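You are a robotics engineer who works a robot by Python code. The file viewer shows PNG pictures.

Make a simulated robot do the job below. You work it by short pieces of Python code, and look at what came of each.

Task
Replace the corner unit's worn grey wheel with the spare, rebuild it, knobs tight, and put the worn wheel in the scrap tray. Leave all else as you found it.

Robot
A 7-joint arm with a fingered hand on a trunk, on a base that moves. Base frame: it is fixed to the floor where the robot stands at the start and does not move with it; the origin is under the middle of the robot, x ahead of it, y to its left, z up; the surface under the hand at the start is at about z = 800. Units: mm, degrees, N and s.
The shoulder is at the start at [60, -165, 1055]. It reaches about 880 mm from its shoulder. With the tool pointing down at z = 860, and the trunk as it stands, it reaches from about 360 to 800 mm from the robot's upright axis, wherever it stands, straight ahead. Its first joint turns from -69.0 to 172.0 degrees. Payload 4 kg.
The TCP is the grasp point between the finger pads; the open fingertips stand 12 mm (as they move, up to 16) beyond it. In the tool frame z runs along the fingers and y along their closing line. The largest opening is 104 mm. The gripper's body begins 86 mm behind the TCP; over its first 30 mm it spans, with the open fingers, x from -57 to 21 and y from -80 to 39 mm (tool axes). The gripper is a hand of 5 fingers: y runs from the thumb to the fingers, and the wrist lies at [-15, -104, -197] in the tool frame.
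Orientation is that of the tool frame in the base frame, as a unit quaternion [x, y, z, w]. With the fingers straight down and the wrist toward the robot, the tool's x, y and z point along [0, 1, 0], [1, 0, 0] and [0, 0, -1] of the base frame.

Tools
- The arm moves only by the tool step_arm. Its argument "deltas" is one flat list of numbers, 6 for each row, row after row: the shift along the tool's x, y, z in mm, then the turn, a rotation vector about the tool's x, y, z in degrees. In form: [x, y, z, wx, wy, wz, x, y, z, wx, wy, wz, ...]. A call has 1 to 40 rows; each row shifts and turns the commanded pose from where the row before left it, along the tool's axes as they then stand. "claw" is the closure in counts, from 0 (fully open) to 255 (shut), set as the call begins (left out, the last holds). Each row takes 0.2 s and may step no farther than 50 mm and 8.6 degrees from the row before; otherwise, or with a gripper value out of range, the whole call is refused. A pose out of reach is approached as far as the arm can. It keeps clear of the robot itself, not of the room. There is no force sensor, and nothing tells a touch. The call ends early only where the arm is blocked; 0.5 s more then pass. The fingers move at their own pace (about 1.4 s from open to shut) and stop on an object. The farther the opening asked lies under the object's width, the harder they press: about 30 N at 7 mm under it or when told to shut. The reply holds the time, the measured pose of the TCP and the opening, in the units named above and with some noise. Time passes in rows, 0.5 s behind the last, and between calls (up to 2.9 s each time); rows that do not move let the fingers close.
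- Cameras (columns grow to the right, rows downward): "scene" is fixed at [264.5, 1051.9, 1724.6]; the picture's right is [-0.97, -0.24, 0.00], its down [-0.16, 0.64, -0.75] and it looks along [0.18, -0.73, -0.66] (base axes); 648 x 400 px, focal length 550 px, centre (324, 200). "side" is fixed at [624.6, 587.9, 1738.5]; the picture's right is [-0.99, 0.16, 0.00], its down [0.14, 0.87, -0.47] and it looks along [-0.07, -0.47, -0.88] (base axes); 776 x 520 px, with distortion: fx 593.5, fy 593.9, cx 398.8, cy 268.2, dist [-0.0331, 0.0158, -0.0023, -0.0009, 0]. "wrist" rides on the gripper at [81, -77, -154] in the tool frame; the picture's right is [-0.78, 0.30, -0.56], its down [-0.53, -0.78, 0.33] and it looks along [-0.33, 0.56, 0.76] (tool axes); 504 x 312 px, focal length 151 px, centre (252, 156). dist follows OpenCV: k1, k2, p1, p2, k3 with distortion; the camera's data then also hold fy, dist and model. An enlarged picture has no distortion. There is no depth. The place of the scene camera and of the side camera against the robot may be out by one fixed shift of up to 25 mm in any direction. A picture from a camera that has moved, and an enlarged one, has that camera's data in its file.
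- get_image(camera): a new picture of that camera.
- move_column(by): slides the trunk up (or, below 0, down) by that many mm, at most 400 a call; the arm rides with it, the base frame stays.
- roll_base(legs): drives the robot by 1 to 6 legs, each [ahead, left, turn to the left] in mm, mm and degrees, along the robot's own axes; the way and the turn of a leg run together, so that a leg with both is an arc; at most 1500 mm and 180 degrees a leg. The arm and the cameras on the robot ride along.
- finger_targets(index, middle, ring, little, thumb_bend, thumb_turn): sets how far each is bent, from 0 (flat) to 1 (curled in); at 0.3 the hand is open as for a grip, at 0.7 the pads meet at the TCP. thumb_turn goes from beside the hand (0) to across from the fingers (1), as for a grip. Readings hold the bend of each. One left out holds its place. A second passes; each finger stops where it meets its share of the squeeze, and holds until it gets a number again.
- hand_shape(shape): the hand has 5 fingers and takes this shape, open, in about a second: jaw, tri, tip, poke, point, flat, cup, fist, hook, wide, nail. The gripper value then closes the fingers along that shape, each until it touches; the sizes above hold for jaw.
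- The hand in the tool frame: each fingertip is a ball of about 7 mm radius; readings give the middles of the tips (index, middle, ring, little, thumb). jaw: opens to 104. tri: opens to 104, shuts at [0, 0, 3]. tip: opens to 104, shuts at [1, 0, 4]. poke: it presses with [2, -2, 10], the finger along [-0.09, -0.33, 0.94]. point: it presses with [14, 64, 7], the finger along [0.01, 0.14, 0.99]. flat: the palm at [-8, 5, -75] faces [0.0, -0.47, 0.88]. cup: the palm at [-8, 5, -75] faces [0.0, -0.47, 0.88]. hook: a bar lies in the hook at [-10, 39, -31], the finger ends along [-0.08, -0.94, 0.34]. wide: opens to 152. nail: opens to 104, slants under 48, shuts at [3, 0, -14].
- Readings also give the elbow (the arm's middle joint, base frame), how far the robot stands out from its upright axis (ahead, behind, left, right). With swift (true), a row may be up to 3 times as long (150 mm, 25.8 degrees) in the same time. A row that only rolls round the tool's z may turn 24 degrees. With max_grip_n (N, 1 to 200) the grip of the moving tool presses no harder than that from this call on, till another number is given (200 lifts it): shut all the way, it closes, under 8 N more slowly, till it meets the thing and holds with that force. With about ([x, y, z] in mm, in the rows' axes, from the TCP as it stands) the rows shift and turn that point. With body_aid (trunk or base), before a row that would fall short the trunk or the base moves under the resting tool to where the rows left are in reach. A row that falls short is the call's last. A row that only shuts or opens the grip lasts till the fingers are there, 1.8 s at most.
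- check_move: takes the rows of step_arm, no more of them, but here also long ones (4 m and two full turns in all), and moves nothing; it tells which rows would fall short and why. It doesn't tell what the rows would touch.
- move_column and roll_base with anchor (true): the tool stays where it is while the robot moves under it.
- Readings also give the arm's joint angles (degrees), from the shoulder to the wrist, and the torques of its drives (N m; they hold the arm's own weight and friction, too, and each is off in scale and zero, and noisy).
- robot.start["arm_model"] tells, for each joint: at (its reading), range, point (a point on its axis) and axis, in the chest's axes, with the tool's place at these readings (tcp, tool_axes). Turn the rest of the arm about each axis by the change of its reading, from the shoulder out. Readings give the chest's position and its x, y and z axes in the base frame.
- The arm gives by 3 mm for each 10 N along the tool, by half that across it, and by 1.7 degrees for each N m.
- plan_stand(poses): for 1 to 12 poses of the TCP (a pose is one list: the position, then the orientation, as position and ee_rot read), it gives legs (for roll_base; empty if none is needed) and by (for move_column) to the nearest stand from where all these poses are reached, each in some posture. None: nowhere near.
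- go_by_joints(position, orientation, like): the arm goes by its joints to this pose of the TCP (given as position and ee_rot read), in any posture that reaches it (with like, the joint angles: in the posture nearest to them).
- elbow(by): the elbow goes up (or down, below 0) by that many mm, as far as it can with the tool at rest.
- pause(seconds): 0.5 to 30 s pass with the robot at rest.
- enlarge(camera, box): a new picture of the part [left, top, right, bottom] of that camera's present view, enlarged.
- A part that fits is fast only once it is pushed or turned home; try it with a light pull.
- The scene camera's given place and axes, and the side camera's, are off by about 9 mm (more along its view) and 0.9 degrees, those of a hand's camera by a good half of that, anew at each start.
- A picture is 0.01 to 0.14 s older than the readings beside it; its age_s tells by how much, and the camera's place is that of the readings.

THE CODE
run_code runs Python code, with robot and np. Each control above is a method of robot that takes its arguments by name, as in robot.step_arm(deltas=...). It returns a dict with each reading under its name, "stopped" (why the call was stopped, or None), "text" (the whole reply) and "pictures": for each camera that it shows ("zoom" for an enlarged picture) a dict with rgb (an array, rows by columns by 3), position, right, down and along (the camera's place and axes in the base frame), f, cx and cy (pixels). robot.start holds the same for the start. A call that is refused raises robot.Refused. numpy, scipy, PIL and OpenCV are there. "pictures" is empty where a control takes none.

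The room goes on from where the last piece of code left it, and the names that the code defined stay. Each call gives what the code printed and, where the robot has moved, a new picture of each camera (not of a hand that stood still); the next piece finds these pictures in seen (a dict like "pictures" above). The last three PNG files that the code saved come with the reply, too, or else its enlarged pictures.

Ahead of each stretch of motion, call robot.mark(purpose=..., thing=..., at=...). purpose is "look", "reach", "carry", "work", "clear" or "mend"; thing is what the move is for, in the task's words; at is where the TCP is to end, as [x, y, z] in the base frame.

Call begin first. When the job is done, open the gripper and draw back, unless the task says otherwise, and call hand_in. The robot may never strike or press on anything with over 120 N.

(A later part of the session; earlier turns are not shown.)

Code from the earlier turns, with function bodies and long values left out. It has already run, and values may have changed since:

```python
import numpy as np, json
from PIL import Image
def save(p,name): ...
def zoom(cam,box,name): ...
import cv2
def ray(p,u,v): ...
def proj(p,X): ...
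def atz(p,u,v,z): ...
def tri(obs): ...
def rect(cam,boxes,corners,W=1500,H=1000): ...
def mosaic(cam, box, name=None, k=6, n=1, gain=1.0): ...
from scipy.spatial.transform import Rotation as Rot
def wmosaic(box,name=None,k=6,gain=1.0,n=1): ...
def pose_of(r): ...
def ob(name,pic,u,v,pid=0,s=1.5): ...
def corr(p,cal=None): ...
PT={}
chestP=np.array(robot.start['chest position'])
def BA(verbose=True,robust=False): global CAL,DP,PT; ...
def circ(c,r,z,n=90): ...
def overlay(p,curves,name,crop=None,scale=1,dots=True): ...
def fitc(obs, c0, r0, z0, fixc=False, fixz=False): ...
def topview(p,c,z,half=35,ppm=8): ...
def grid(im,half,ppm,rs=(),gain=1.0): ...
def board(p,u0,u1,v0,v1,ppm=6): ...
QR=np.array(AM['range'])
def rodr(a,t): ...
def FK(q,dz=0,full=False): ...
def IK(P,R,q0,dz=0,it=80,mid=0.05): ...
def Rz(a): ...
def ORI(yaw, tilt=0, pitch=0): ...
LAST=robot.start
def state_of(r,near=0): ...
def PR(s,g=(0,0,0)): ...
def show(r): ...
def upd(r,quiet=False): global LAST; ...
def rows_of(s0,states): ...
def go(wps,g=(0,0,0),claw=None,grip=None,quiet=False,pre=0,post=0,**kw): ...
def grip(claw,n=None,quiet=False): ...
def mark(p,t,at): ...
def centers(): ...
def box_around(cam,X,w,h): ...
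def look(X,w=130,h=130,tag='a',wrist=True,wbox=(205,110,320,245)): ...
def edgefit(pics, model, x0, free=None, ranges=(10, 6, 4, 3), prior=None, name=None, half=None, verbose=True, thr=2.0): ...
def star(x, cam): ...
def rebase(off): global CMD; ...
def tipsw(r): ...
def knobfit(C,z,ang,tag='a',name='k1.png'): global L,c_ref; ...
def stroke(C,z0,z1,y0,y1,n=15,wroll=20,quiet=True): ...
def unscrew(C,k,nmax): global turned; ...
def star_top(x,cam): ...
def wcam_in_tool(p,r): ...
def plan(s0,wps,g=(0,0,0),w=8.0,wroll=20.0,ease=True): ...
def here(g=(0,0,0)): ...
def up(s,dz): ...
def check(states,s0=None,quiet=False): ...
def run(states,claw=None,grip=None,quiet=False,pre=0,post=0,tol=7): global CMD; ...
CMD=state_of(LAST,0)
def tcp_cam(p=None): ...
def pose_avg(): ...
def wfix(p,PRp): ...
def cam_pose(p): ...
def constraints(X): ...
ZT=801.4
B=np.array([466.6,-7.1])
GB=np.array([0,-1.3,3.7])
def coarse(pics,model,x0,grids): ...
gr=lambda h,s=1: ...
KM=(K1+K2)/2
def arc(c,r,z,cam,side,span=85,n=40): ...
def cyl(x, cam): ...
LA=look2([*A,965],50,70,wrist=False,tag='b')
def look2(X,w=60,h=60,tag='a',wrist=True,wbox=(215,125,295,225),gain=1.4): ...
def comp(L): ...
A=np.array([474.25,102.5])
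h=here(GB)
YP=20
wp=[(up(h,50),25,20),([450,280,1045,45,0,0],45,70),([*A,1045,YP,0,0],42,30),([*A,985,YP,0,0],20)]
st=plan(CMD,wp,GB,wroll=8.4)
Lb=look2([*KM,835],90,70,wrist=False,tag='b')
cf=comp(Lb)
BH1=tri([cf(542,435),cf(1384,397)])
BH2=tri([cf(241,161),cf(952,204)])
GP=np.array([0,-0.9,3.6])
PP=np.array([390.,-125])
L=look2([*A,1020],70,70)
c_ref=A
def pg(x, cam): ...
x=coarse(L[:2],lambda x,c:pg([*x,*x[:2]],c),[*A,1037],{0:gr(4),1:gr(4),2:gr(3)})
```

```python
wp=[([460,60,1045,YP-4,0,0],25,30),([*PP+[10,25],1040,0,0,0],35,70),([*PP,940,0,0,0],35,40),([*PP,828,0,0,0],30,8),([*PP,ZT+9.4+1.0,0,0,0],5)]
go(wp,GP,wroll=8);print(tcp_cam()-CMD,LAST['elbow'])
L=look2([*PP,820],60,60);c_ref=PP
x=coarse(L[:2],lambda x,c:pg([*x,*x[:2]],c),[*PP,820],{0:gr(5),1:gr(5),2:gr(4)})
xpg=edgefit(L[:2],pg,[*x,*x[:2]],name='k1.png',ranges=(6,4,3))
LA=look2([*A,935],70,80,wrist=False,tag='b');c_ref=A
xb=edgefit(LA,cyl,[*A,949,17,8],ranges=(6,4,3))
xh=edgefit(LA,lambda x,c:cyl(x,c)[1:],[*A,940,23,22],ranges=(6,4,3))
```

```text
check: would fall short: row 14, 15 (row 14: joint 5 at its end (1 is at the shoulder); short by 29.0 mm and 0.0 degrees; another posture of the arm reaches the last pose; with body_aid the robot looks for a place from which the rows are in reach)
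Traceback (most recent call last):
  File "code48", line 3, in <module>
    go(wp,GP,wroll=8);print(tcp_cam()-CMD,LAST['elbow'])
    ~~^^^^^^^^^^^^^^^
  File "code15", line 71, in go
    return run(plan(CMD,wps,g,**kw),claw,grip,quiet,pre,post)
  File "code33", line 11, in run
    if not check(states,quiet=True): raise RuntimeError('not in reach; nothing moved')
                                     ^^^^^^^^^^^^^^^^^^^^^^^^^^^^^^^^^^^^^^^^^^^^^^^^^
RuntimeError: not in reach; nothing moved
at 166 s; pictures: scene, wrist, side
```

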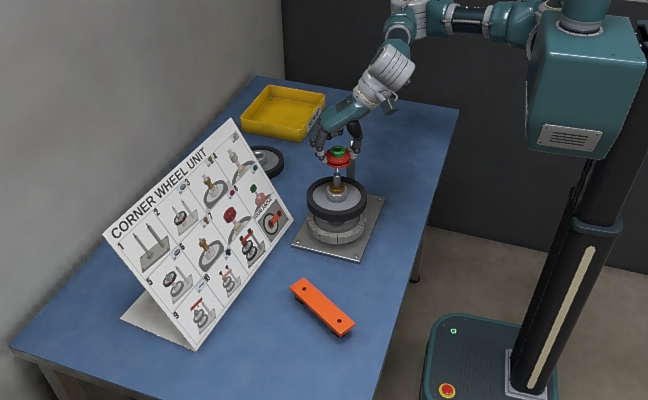

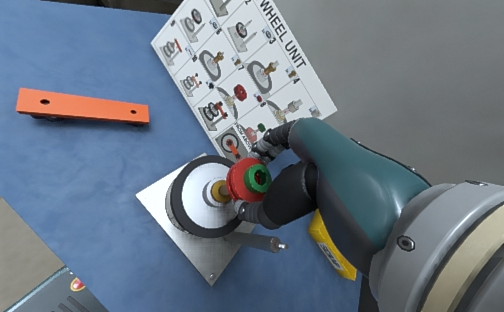

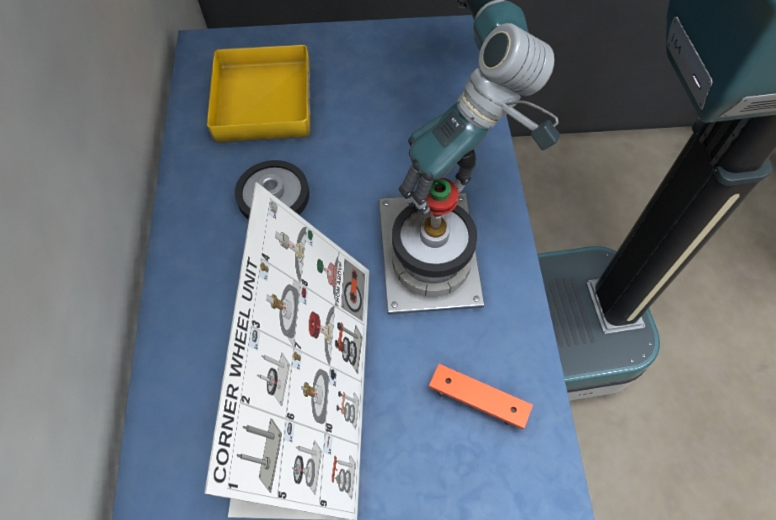

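```python
qn=np.array(LAST['joint angles'])
def marg(q): return np.minimum(q-QR[:,0],QR[:,1]-q).min()
def tryp(s,dz,q0=None):
    P,R=PR(s);q,e=IK(P,R,qn if q0 is None else q0,dz,70);return q,e
for name,ss in {'pulley':[[390,-125,814,y,0,0] for y in(0,-40,-70)],'shaft lo':[[*A,862,y,23,0] for y in(-70,-90,-110)],'shaft hi':[[*A,1060,y,23,0] for y in(-70,-90,-110)],
  'spare':[[747,-98,838,y,23,0] for y in(0,-30,-60)],'tray':[[753,-348,842,y,23,0] for y in(0,-40)],'worn':[[550,-210,838,y,23,0] for y in(0,-40,-70)],'upper':[[420,-430,838,y,23,0] for y in(0,-40,-70)],'spacer':[[380,-250,817,y,23,0] for y in(0,-40,-70)]}.items():
    for s in ss:
        out=[]
        for dz in(0,100,200):
            q,e=tryp(s,dz);out.append('%s m%3d e%.0f'%(q.round().astype(int),marg(q),e))
        print(name,s[3],' | '.join(out))
```

```text
pulley 0 [  86   62  -97  144 -137   83  -92] m  0 e25 | [  65   60  -98  139 -159   78  -90] m  4 e0 | [  57   55 -106  127 -164   70  -83] m  0 e76
pulley -40 [ 110   38 -121  140 -117   96  -38] m  3 e0 | [  91   37 -124  134 -136   96  -35] m 10 e0 | [  76   34 -126  122 -149   92  -34] m 14 e0
pulley -70 [ 114   28 -124  130  -96   96  -13] m 13 e0 | [  96   27 -125  125 -112   97   -9] m 17 e0 | [  78   27 -124  114 -126   96  -10] m 18 e0
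shaft lo -70 [ 117   -7 -116  102  -93   93    1] m 16 e0 | [ 100   -8 -119   99 -107   95    5] m 15 e0 | [  83   -8 -122   90 -122   96    5] m 15 e0
shaft lo -90 [ 116  -12 -117   90  -80   99   10] m 10 e0 | [  99  -13 -119   87  -94  100   15] m 10 e0 | [  81  -13 -120   78 -109  101   14] m 10 e0
shaft lo -110 [ 113  -16 -119   78  -69  105   19] m  6 e0 | [  96  -17 -119   74  -83  104   24] m  6 e0 | [  79  -17 -118   64  -99  105   22] m  6 e0
shaft hi -70 [ 141   -2 -110   94  -73   97  -21] m 18 e0 | [ 130   -4 -112  101  -82   93   -9] m 18 e0 | [ 116   -7 -116  102  -93   93    1] m 16 e0
shaft hi -90 [ 142  -11 -115   82  -62  104  -11] m 10 e0 | [ 130  -11 -116   89  -70  100    1] m 11 e0 | [ 115  -12 -117   90  -81   99   10] m 10 e0
shaft hi -110 [ 139  -17 -120   68  -52  113   -1] m  2 e0 | [ 127  -16 -119   76  -59  107   11] m  6 e0 | [ 113  -16 -119   78  -70  105   20] m  6 e0
spare 0 [  85   33  -88   63  -96   45 -141] m 30 e0 | [  77   30  -91   57  -96   35 -144] m 27 e0 | [  66   22  -86   42  -91   28 -159] m 13 e0
spare -30 [  91   31  -99   73 -122   55  -86] m 41 e0 | [  83   28 -103   68 -130   46  -80] m 34 e0 | [  74   22 -106   55 -136   36  -76] m 28 e0
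spare -60 [  95   20 -108   68 -123   73  -55] m 39 e0 | [  86   17 -111   63 -129   66  -49] m 34 e0 | [  76   11 -114   49 -133   57  -46] m 30 e0
tray 0 [  79   36  -56   27  -89   62 -172] m  0 e113 | [  73   29  -51   11  -85   55 -172] m  0 e199 | [  66   25  -48    4  -79   47 -172] m  0 e268
tray -40 [  87   48  -92   62 -113   49 -109] m 50 e0 | [  78   45  -94   56 -117   38 -105] m 47 e0 | [  69   37  -96   42 -114   26 -107] m 39 e0
worn 0 [  77   72  -81  110 -105   46 -130] m 33 e0 | [  68   69  -88  105 -116   33 -126] m 38 e0 | [  56   62  -87   95 -126   23 -123] m 38 e0
worn -40 [  83   66  -89  122 -137   73  -68] m 22 e0 | [  70   63  -92  116 -151   66  -61] m 12 e0 | [  58   57  -94  106 -164   58  -54] m  0 e0
worn -70 [ 102   51 -112  118 -129   91  -31] m 23 e0 | [  88   48 -114  113 -141   86  -25] m 22 e0 | [  78   43 -118  103 -150   79  -18] m 14 e0
upper 0 [ 124  107 -122  103  -76   56 -172] m  0 e44 | [ 139  110 -147   99  -79   47 -172] m  0 e89 | [ -25   65    8   88  -78   40 -172] m  0 e151
upper -40 [  63  109  -78  123 -120   39 -100] m 20 e0 | [  72  102 -102  118 -144   31  -83] m 20 e0 | [  48   91  -95  108 -164   25  -48] m  0 e83
upper -70 [  59  102  -72  131 -137   69  -59] m 13 e0 | [  50   95  -81  125 -155   62  -45] m  9 e0 | [  36   85  -81  114 -164   58  -33] m  0 e37
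spacer 0 [  51  103  -70  136 -109   30 -129] m  8 e0 | [  54   94  -91  129 -139   20 -110] m 15 e0 | [ -25   70  -15  116 -137   23 -132] m 26 e0
spacer -40 [  59   95  -79  144 -149   68  -62] m  0 e80 | [  32   86  -73  141 -164   64  -51] m  0 e70 | [  16   75  -68  129 -164   62  -47] m  0 e182
spacer -70 [  89   74 -108  144 -143  103  -26] m  0 e74 | [  72   69 -113  141 -162   97  -18] m  2 e0 | [  75   56 -134  127 -164   88   -1] m  0 e36
at 166 s; pictures: none, as the robot has not moved
```

```python
def hand_spheres(yo=35):
    S=[(87,-87,-168,27),(60,-86,-170,14),(35,-86,-172,14),(-15,-59,-137,35),(-15,-77,-161,40),(-15,-104,-197,62),
       (0,-20,-105,21),(-33,-20,-105,22),(1,15,-85,19),(-20,15,-88,19),(-42,10,-80,15),(0,-48,-75,19),(0,-42-yo*.25,-45,11),(0,-yo-11,-20,10),(0,-yo,3,7),
       (-27,25,-35,10),(-27,0,-37,9),(-42,20,-45,10),(-40,0,-45,9),(-25,-7,-58,8)]
    for x in(9,-9): S+=[(x,yo,4,7),(x,yo+12,-14,9),(x,yo*.6+28,-38,10),(x*1.3,yo*.3+28,-60,10)]
    return np.array(S,float)
def seg_d(X,a,b):
    a=np.array(a,float);b=np.array(b,float);t=np.clip((X-a)@(b-a)/((b-a)@(b-a)),0,1);return np.linalg.norm(X-a-t[:,None]*(b-a),axis=1)
OBST={}  # name:(x,y,r,ztop)
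def clearance(states,yo=35,held=None,skip=(),q0=None,every=2):
    q=np.array(LAST['joint angles'] if q0 is None else q0,float);dz=LAST['chest position'][2]-chestP[2];res={};mm=999
    H=hand_spheres(yo)
    for i,s in list(enumerate(states))[::-1][::every][::-1]:
        P,R=PR(s);q,e=IK(P,R,q,dz,20);pj=FK(q,dz,True)[2];mm=min(mm,marg(q))
        X=H[:,:3]@R.T+P;r=H[:,3]
        fa=np.array([pj[5]+(pj[3]-pj[5])*t for t in np.linspace(.15,1,6)]);X=np.vstack([X,fa]);r=np.concatenate([r,[50,45,45,50,55,65]])
        def rec(n,d):
            if n in skip: return
            j=int(d.argmin())
            if n not in res or d[j]<res[n][0]: res[n]=(round(float(d[j]),1),i,j)
        rec('post',np.minimum(seg_d(X,[*B,811],[*B,975])-11,seg_d(X,[*B,980],[*B,1001])-4)-r)
        rec('shaft',np.minimum(seg_d(X,[*A,811],[*A,978])-8,seg_d(X,[*A,980],[*A,1001])-4)-r)
        o=PT['bTR'];eu=PT['fTL']-PT['fTR'];eu/=np.linalg.norm(eu);ev=PT['fBL']-PT['fTL'];ev/=np.linalg.norm(ev)
        Y=X-o;cu=np.clip(Y@eu,0,425);cv=np.clip(Y@ev,0,305);rec('board',np.linalg.norm(Y-cu[:,None]*eu-cv[:,None]*ev,axis=1)-r)
        rec('table',X[:,2]-r-ZT)
        for n,(x,y,rr,zt) in OBST.items():
            dr=np.maximum(np.hypot(X[:,0]-x,X[:,1]-y)-rr,0);dzz=np.maximum(X[:,2]-zt,0);rec(n,np.hypot(dr,dzz)-r)
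    return {k:v for k,v in res.items() if v[0]<60},round(mm)
PP=np.array([450.,-200]);PU=np.array([540.,-440]);PW=np.array([590.,-190]);PS=np.array([450.,-320]);SP=np.array([748.,-99]);TR=np.array([755.,-350])
for name,ss in {'pulley':[[*PP,814,y,0,0] for y in(-30,-45,-60)],'upper':[[*PU,838,y,23,0] for y in(-30,-45,-60)],'worn':[[*PW,838,y,23,0] for y in(-20,-45,-60)],'worn0':[[*PW,850,y,0,0] for y in(-20,-45)],'spacer':[[*PS,817,y,23,0] for y in(-30,-45,-60,-80)],
   'spare':[[*SP,838,y,23,0] for y in(-20,-45)],'spare0':[[*SP,850,y,0,0] for y in(-20,-45)],'shaft':[[*A,862,y,t,0] for y in(-60,-75,-90) for t in(23,26)]}.items():
    for s in ss:
        q,e=tryp(s,200);print(name,s[3:5],q.round(),round(marg(q)),round(e),clearance([s],q0=q)[0])
```

```text
pulley [-30, 0] [  69.   53. -113.  117. -159.   76.  -62.] 5 0 {'post': (50.8, 0, 0), 'table': (1.6, 0, 20)}
pulley [-45, 0] [  74.   47. -117.  114. -150.   84.  -47.] 14 0 {'post': (34.1, 0, 0), 'table': (1.6, 0, 20)}
pulley [-60, 0] [  75.   42. -118.  111. -140.   89.  -35.] 24 0 {'post': (37.9, 0, 0), 'table': (1.6, 0, 20)}
upper [-30, 23] [  44.   76.  -77.   84. -125.   18. -110.] 39 0 {'table': (22.4, 0, 24)}
upper [-45, 23] [  27.   73.  -54.   90. -148.   33.  -83.] 16 0 {'table': (22.4, 0, 24)}
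upper [-60, 23] [  46.   73.  -78.   93. -156.   46.  -57.] 8 0 {'table': (22.4, 0, 24)}
worn [-20, 23] [  43.   53.  -67.   95. -151.   43.  -95.] 13 0 {'table': (22.4, 0, 24)}
worn [-45, 23] [  71.   48. -107.   99. -158.   60.  -45.] 6 0 {'table': (22.4, 0, 24)}
worn [-60, 23] [  78.   41. -116.   97. -152.   70.  -28.] 12 0 {'table': (22.4, 0, 24)}
worn0 [-20, 0] [  76.   45. -106.   95. -145.   61.  -86.] 19 0 {'table': (37.6, 0, 20)}
worn0 [-45, 0] [  80.   37. -112.   90. -137.   75.  -64.] 27 0 {'table': (37.6, 0, 20)}
spacer [-30, 23] [ -19.   48.    0.  111. -152.   45. -119.] 12 0 {'table': (1.4, 0, 24)}
spacer [-45, 23] [  -0.   70.  -38.  115. -164.   51.  -63.] 0 69 {'table': (1.4, 0, 24)}
spacer [-60, 23] [  52.   72.  -99.  116. -164.   66.  -32.] 0 71 {'table': (1.4, 0, 24)}
spacer [-80, 23] [  67.   63. -114.  114. -161.   81.  -13.] 3 0 {'table': (1.4, 0, 24)}
spare [-20, 23] [  71.   24. -100.   53. -127.   30.  -96.] 37 0 {'table': (22.4, 0, 24)}
spare [-45, 23] [  76.   17. -112.   54. -137.   47.  -57.] 27 0 {'table': (22.4, 0, 24)}
spare0 [-20, 0] [  77.   12. -107.   44. -124.   49. -106.] 35 0 {'board': (32.9, 0, 0), 'table': (37.6, 0, 20)}
spare0 [-45, 0] [  75.    1. -107.   27. -121.   62.  -91.] 24 0 {'board': (32.0, 0, 0), 'table': (37.6, 0, 20)}
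shaft [-60, 23] [  83.   -5. -123.   95. -128.   93.   -0.] 18 0 {'post': (35.9, 0, 26), 'shaft': (8.6, 0, 8), 'table': (46.4, 0, 24)}
shaft [-60, 26] [  83.   -5. -124.   97. -131.   93.    3.] 18 0 {'post': (34.8, 0, 26), 'shaft': (12.3, 0, 8), 'table': (46.1, 0, 24)}
shaft [-75, 23] [  82.   -9. -121.   87. -118.   97.    7.] 14 0 {'post': (35.3, 0, 26), 'shaft': (8.6, 0, 8), 'table': (46.4, 0, 24)}
shaft [-75, 26] [  82.   -9. -122.   88. -121.   98.   11.] 14 0 {'post': (35.0, 0, 26), 'shaft': (12.3, 0, 8), 'table': (46.1, 0, 24)}
shaft [-90, 23] [  81.  -13. -120.   78. -109.  101.   14.] 10 0 {'post': (39.6, 0, 22), 'shaft': (8.6, 0, 8), 'table': (46.4, 0, 24)}
shaft [-90, 26] [  81.  -13. -121.   79. -111.  101.   17.] 10 0 {'post': (39.6, 0, 22), 'shaft': (12.3, 0, 8), 'table': (46.1, 0, 24)}
at 166 s; pictures: none, as the robot has not moved
```

```python
for name,ss in {'pulley':[[*PP,814,-40,0,0]],'upper':[[*PU,838,y,23,0] for y in(-30,-45,-60)],'worn':[[*PW,838,y,23,0] for y in(-20,-45,-60)],'spacer':[[*PS,817,y,23,0] for y in(-20,-30,-45,-60)],'shaft':[[*A,z,-60,23,0] for z in(862,1070)],'spare':[[*SP,838,y,23,0] for y in(-20,-45)],'tray':[[*TR,842,y,t,0] for y in(-45,) for t in(0,23)]}.items():
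    for s in ss:
        q,e=tryp(s,70);print(name,s[3:5],q.round(),round(marg(q)),round(e))
YP2=-30
st=plan(CMD,[([468,60,1048,YP-6,0,0],25,30),([*PP,1045,YP2,0,0],35,60),([*PP,985,YP2,0,0],25)],GP,wroll=8);print(clearance(st),check(st))
```

```text
pulley [-40, 0] [  88.   55. -111.  129. -139.   91.  -59.] 15 0
upper [-30, 23] [  62.   86.  -79.   96. -111.   32. -121.] 48 0
upper [-45, 23] [  60.   85.  -77.  102. -131.   42.  -90.] 33 0
upper [-60, 23] [  63.   82.  -79.  105. -140.   56.  -70.] 24 0
worn [-20, 23] [  68.   61.  -82.  107. -136.   52.  -93.] 28 0
worn [-45, 23] [  83.   55. -101.  111. -144.   70.  -56.] 20 0
worn [-60, 23] [  90.   48. -109.  109. -140.   80.  -38.] 24 0
spacer [-20, 23] [  55.   93.  -83.  122. -137.   30.  -97.] 22 0
spacer [-30, 23] [  55.   92.  -82.  125. -148.   40.  -79.] 16 0
spacer [-45, 23] [  49.   88.  -77.  129. -155.   56.  -61.] 9 0
spacer [-60, 23] [  56.   83.  -83.  131. -156.   74.  -48.] 8 0
shaft [-60, 23] [ 105.   -4. -118.  106. -110.   92.   -1.] 19 0
shaft [-60, 23] [ 134.    1. -109.  104.  -84.   91.  -19.] 24 0
spare [-20, 23] [  83.   31.  -97.   68. -122.   43.  -99.] 42 0
spare [-45, 23] [  88.   24. -107.   69. -130.   58.  -64.] 34 0
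tray [-45, 0] [  86.   32. -102.   43. -117.   60. -111.] 41 0
tray [-45, 23] [  82.   46.  -95.   59. -120.   43.  -97.] 44 0
check: every row is in reach
({'post': (44.8, 4, 20), 'shaft': (33.5, 0, 20)}, 10) True
at 166 s; pictures: scene, wrist, side
```

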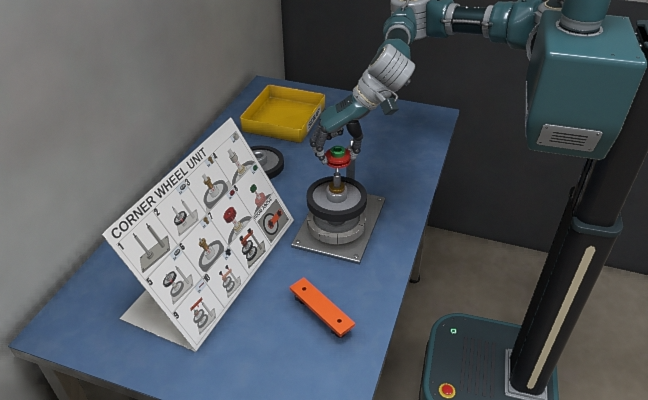

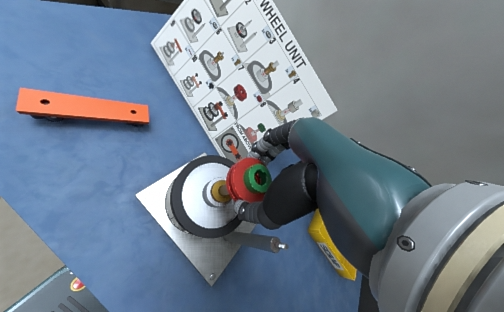

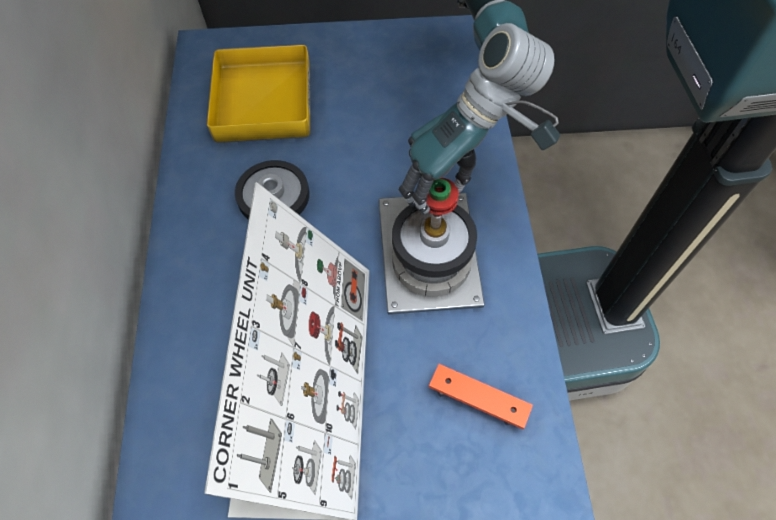

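```python
mark('carry','red pulley with the green collar',[*PP,814])
run(st,quiet=True)
r=robot.move_column(by=-130);CMD[2]-=130;upd(r)
e=pose_avg()-CMD;print(e);rebase(e[:3]*.7)
go([([*PP,828,YP2,0,0],14,6),([*PP,ZT+9.4+0.5,YP2,0,0],5)],GP);print(tcp_cam()-CMD,LAST['elbow'])
L=look2([*PP,820],60,60);c_ref=PP
x=coarse(L[:2],lambda x,c:pg([*x,*x[:2]],c),[*PP,820],{0:gr(5),1:gr(5),2:gr(4)})
xpg=edgefit(L[:2],pg,[*x,*x[:2]],name='k1.png',ranges=(6,4,3))
LA=look2([*A,935],70,80,wrist=False,tag='b');c_ref=A
xb=edgefit(LA,cyl,[*A,949,17,8],ranges=(6,4,3))
xh=edgefit(LA,lambda x,c:cyl(x,c)[1:],[*A,940,23,22],ranges=(6,4,3))
```

```text
t 171.6 meas [ 452.5  -200.1   861.7   -29.59   -0.13   -0.45] err [ 1.72  0.35  3.1   0.41 -0.13 -0.45] gap 45.1 stopped None
   q [74.1, 61.7, -86.0, 133.4, -139.1, 95.4, -79.9] tau [12.37, 1.82, 7.4, 0.97, -0.79, 0.12, -0.03] chest z 1122.8
   tips [[9.2, 29.2, 4.1], [-9.1, 29.4, 4.2], [-24.5, -4.2, -66.0], [-37.1, -6.3, -70.6], [0.2, -32.1, 3.4]] bend [0.53, 0.53, 1.0, 1.0, 0.52, 1.0]
[ 1.45  1.24  2.8   0.41 -0.19 -0.36]
t 173.3 meas [ 451.4  -200.9   815.4   -29.49   -0.17   -0.3 ] err [ 0.62 -0.45  0.5   0.51 -0.17 -0.3 ] gap 45.1 stopped None
   q [68.8, 60.9, -89.4, 131.1, -146.3, 91.4, -77.5] tau [12.97, 2.73, 7.11, 1.81, -0.83, 0.3, -0.06] chest z 1122.8
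   tips [[9.2, 29.2, 4.1], [-9.1, 29.4, 4.2], [-24.5, -4.2, -66.0], [-37.1, -6.3, -70.6], [0.2, -32.1, 3.4]] bend [0.53, 0.53, 1.0, 1.0, 0.53, 1.0]
[-0.15  2.09 -0.36  0.4  -0.12 -0.27] [229.1, -452.4, 1056.6]
fit [ 449.31 -201.32  822.18  449.11 -201.29] med res 0.26
fit [474.17 102.46 948.77  17.89   8.95] med res 0.16
fit [474.24 102.68 938.33  23.31  21.44] med res 0.44
at 173 s; pictures: scene, wrist, side, a.png, k1.png, b.png
```

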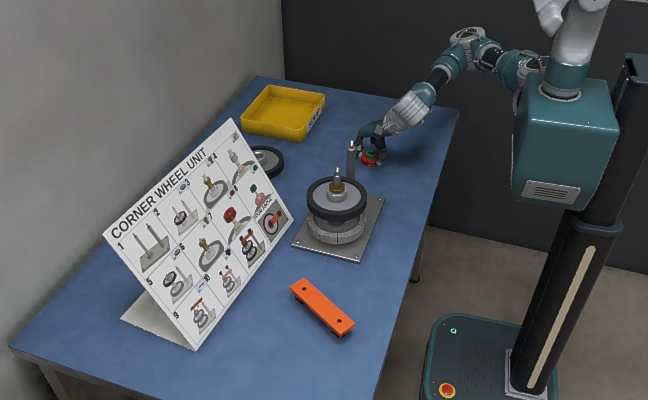

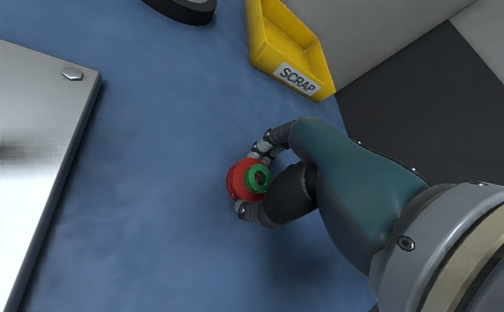

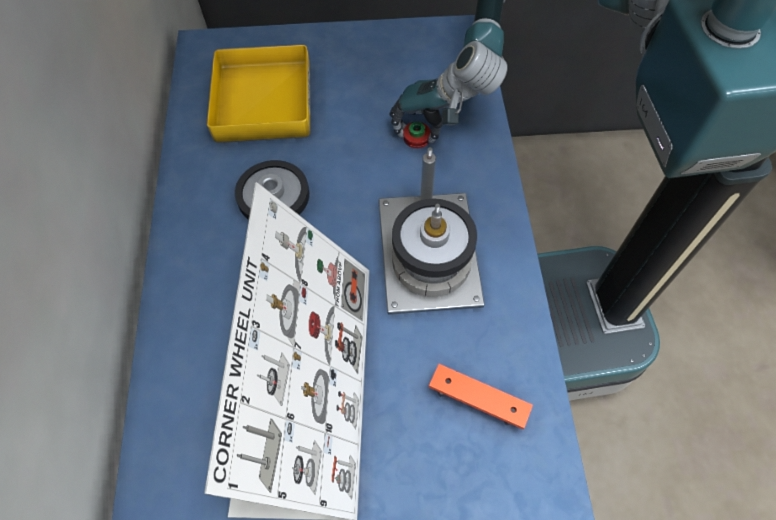

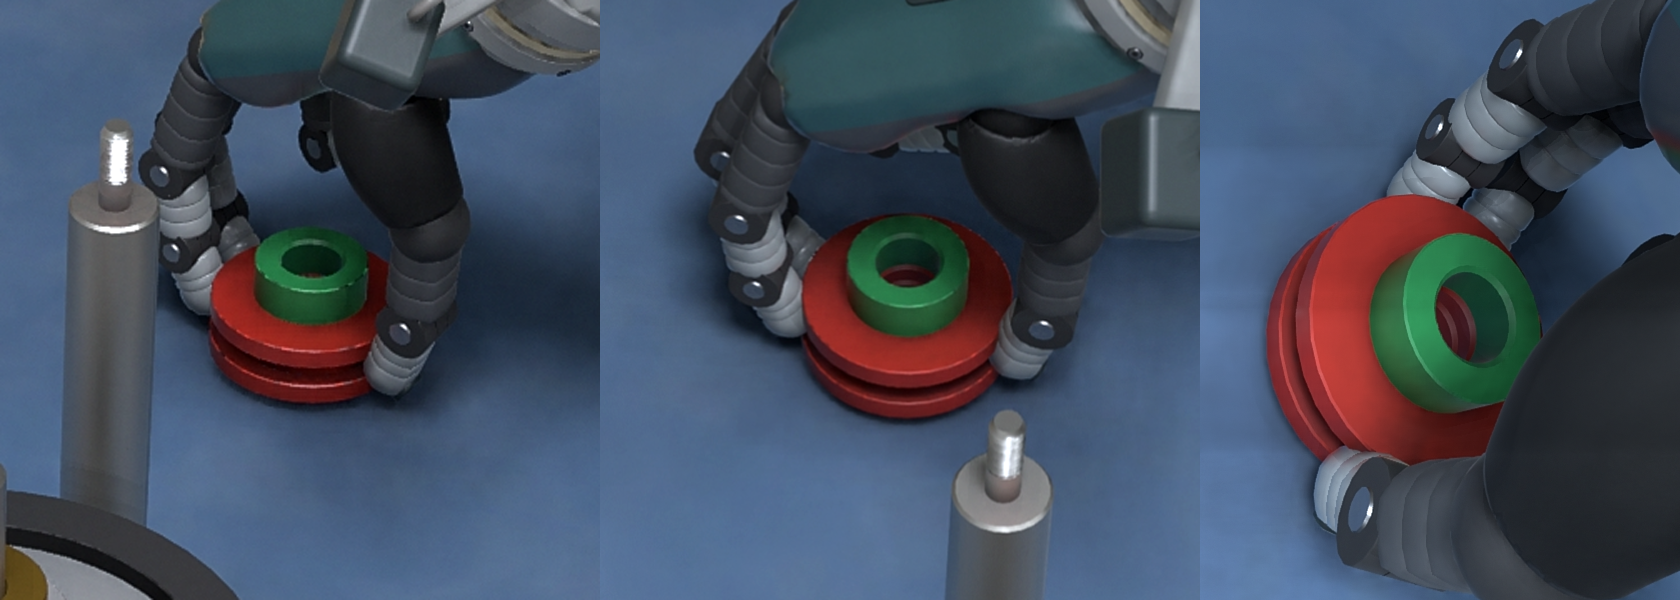

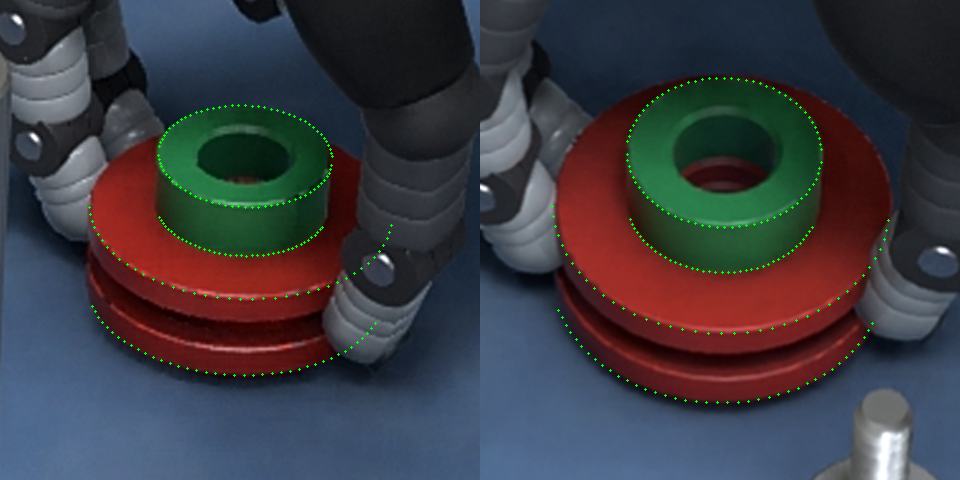

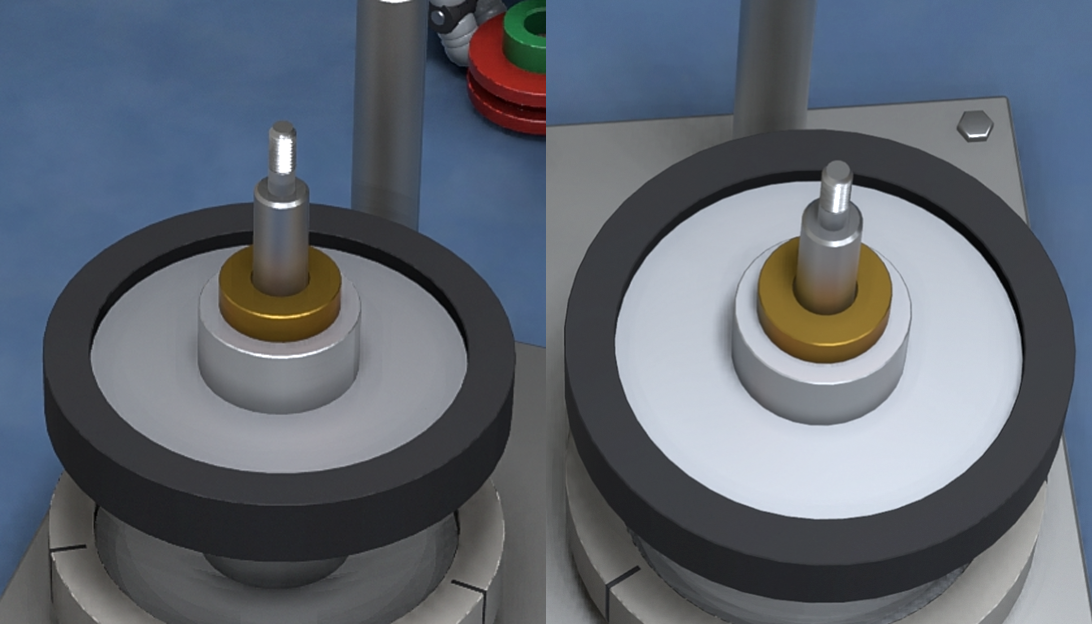

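```python
go([(up(CMD,-1.8),3)],ease=False,claw=255,grip=4,quiet=True);PSET=CMD.copy();print(LAST['fingertips'],LAST['finger_gap'],pose_avg()-CMD)
mark('clear','red pulley with the green collar',up(CMD,60));grip(85,quiet=True)
OBST['pulley']=(*PP,28,832)
h=here(GP);YS=-60
wp=[(up(h,50),22,20),([*PP+[5,20],1045,-40,8,0],45,70),([*A,1050,YS,16,0],42,30),([*A,950,YS,16,0],22)]
st=plan(CMD,wp,GP);print(clearance(st,42,skip=('pulley','table')))
mark('reach','upper wheel',[*A,932]);run(st,claw=95);print(tcp_cam()-CMD,LAST['elbow'])
Lb=look2([*PP,820],50,50,wrist=False,tag='b');c_ref=PP
x=coarse(Lb,lambda x,c:pg([*x,*x[:2]],c),[*PP,820],{0:gr(8),1:gr(8),2:gr(3)})
xpg=edgefit(Lb,pg,[*x,*x[:2]],name='k1.png',ranges=(8,6,4,3))
L=look2([*A,965],80,90,wbox=(205,110,315,235))
```

```text
[[9.2, 29.2, 4.1], [-9.1, 29.4, 4.2], [-24.5, -4.2, -66.0], [-37.1, -6.3, -70.6], [0.2, -32.1, 3.4]] 46.3 [-0.27  0.23  1.29  0.44 -0.16 -0.32]
({'post': (35.8, 18, 26), 'shaft': (20.3, 18, 16)}, 9)
t 180.1 meas [473.2  102.2  953.   -59.65  15.89  -0.26] err [-0.64  0.98 -0.46  0.35 -0.11 -0.26] gap 64.1 stopped None
   q [114.4, -1.3, -109.0, 103.6, -95.7, 97.2, -14.7] tau [17.04, 3.01, 7.15, -3.17, -0.36, 0.7, -0.12] chest z 1123.2
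   tips [[8.5, 39.2, 3.1], [-8.4, 39.8, 4.0], [-25.5, -7.0, -54.8], [-36.1, -7.5, -61.0], [0.4, -39.7, 3.4]] bend [0.45, 0.45, 0.95, 0.96, 0.45, 0.99]
[-1.83  3.08 -0.4   0.34 -0.19 -0.21] [372.0, -139.0, 1259.7]
fit [ 447.93 -202.22  816.31  447.95 -202.11] med res 0.41
at 180 s; pictures: scene, wrist, side, b.png, k1.png, a.png
```

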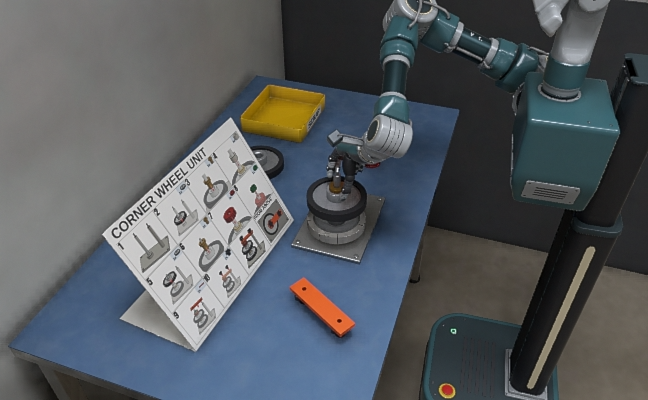

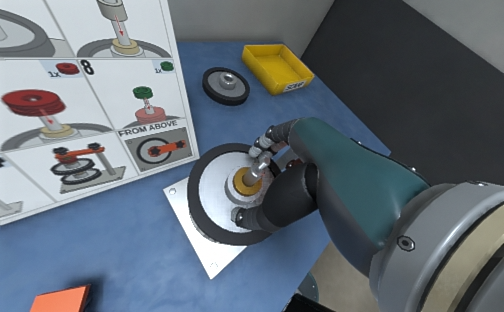

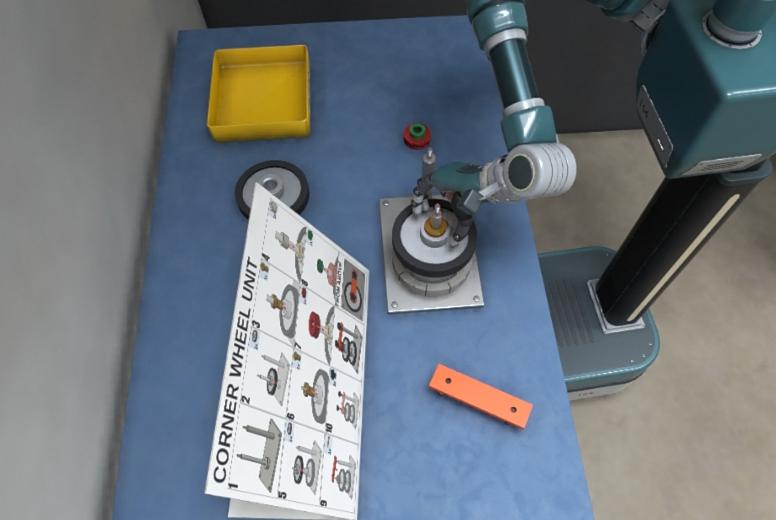

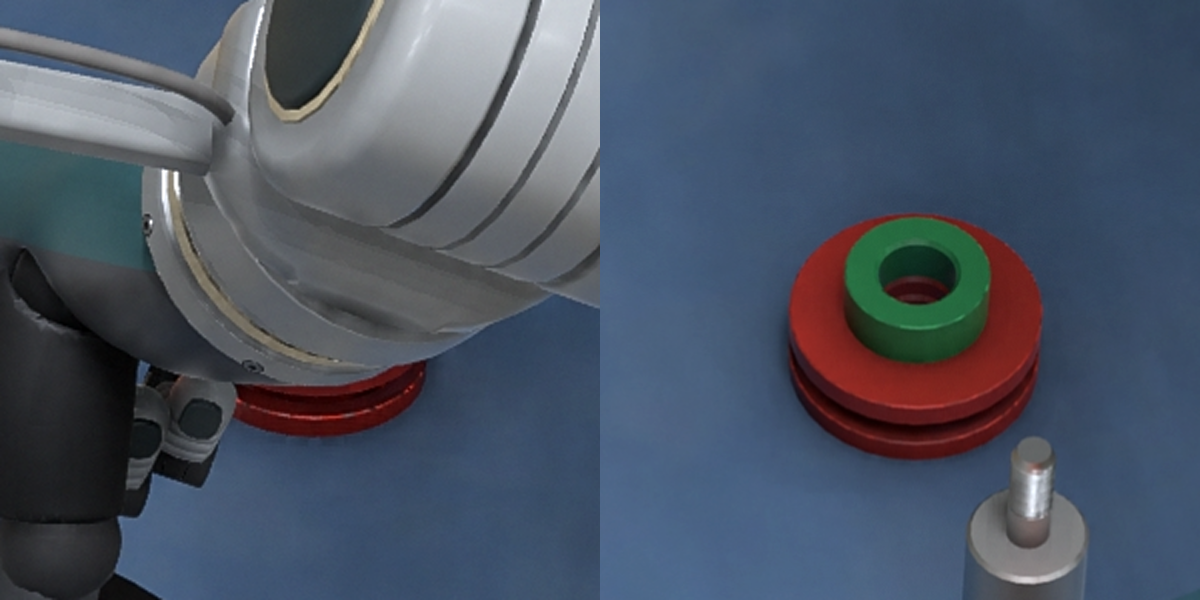

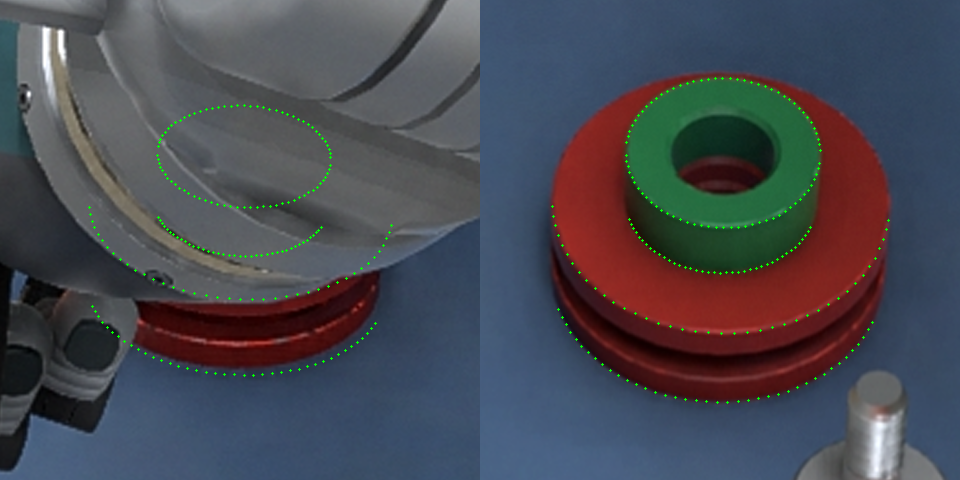

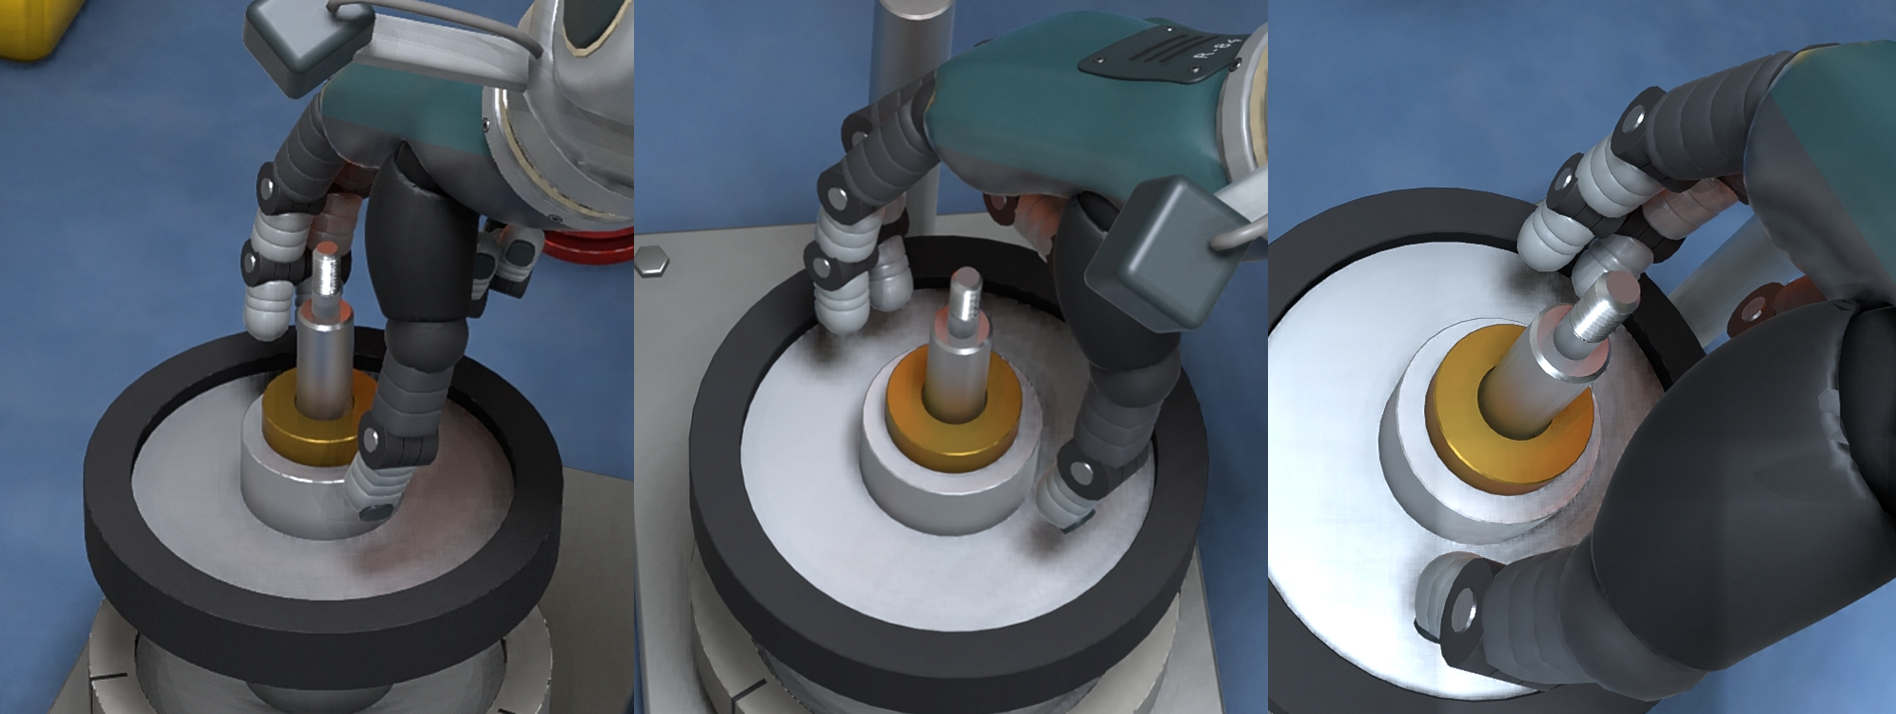

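```python
cf=comp(L)
print(tri([cf(267,319),cf(842,311)]),tri([cf(372,493),cf(1065,502)]));print(tipsw(LAST))
print('stud',tri([cf(327,249),cf(966,277)]))
print('wrist dev',proj(corr(L[2]),[[*A,1004.5]]),cf(1620,290)[1:])
D=[]
```

```text
(array([498.96,  73.56, 952.14]), [0.2, 0.2]) (array([451.72, 138.36, 949.12]), [0.0, 0.0])
[[500.76  72.9  952.52]
 [487.25  64.29 947.03]
 [454.32 137.13 949.66]]
stud (array([ 474.39,  102.22, 1003.56]), [0.1, 0.1])
wrist dev [[381.88 300.7 ]] (369.7731092436975, 304.64705882352945)
at 180 s; pictures: none, as the robot has not moved
```

```python
rebase([-2.4,1.9,-0.6,0.3,-0.1,-0.2])
go([([*A,929,YS,16,0],8)],GP,quiet=True);print(tcp_cam()-CMD,state_of(LAST,YS)-CMD)
grip(255,25);print(tipsw(LAST));tq0=np.array(LAST['joint torques'])
mark('carry','upper wheel',[*PU,835])
go([([*A,936,YS,16,0],4,3),([*A,1052,YS,16,0],12)],GP);print(tcp_cam()-CMD)
L=look2([*A,1040],90,80,wbox=(185,120,315,255));c_ref=A
def tiltpts(X,x,zc):
    R=Rot.from_rotvec([x[3],x[4],0],degrees=True).as_matrix();o=np.array([x[0],x[1],zc]);return (X-o)@R.T+o
def wheel(x,cam,bush=True): # cx,cy,z of hub top,tilt x,tilt y
    z=x[2]
    cs=[arc(x,69.7,z-16,cam,'far'),arc(x,69.7,z-16,cam,'near'),arc(x,69.7,z-38.5,cam,'near',75),arc(x,55.9,z-16,cam,'near'),arc(x,55.9,z-22,cam,'far',70),arc(x,23.4,z-22,cam,'near',75)]
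    if bush: cs+=[arc(x,17.9,z+9.8,cam,'far'),arc(x,17.9,z+0.9,cam,'near',75)]
    return [tiltpts(c,x,z) for c in cs]
x0=edgefit(LA,wheel,[*A,939,0,0],ranges=(6,4,3),name='k2.png')
x=coarse(L[:2],wheel,[*A,1062,0,0],{0:gr(4,2),1:gr(4,2),2:gr(4,2),3:gr(4,2),4:gr(4,2)})
xw=edgefit(L[:2],wheel,x,ranges=(8,6,4,3),name='k1.png')
```

```text
[ 0.4  -0.62  0.12 -0.28 -0.12 -0.18] [ 1.46 -1.42 -0.26 -0.26 -0.07 -0.06]
t 183.1 meas [475.2  100.2  932.1  -60.26  15.93  -0.06] err [ 1.36 -1.02 -0.36 -0.26 -0.07 -0.06] gap 39.2 stopped None
   q [112.4, -1.9, -111.0, 103.3, -97.5, 96.0, -13.1] tau [17.1, 2.3, 6.67, -2.96, -0.5, 0.88, -0.07] chest z 1123.3
   tips [[8.2, 25.0, 3.8], [-8.7, 23.9, 4.0], [-25.4, -6.7, -58.7], [-35.7, -8.3, -63.7], [-0.1, -29.3, 2.9]] bend [0.56, 0.56, 0.97, 0.98, 0.54, 1.0]
[[495.35  82.91 930.72]
 [480.74  75.83 925.89]
 [461.28 125.99 929.25]]
t 186.3 meas [ 475.1   101.5  1055.5   -60.26   15.93   -0.06] err [ 1.26  0.28  0.04 -0.26 -0.07 -0.06] gap 34.8 stopped None
   q [124.2, 1.5, -102.2, 99.8, -87.1, 102.0, -23.6] tau [18.64, 3.85, 8.39, -4.83, -1.21, 1.18, 0.01] chest z 1125.7
   tips [[9.2, 25.3, 3.6], [-9.0, 24.5, 4.2], [-24.9, -4.9, -65.0], [-37.3, -5.7, -70.3], [0.3, -29.3, 2.7]] bend [0.56, 0.57, 1.0, 1.0, 0.55, 1.0]
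[ 1.86  0.23 -0.36 -0.22 -0.15 -0.11]
fit [474.2  102.43 939.04  -0.02   0.05] med res 0.48
fit [ 474.54  102.79 1062.25   -0.26   -0.4 ] med res 0.49
at 186 s; pictures: scene, wrist, side, a.png, k2.png, k1.png
```

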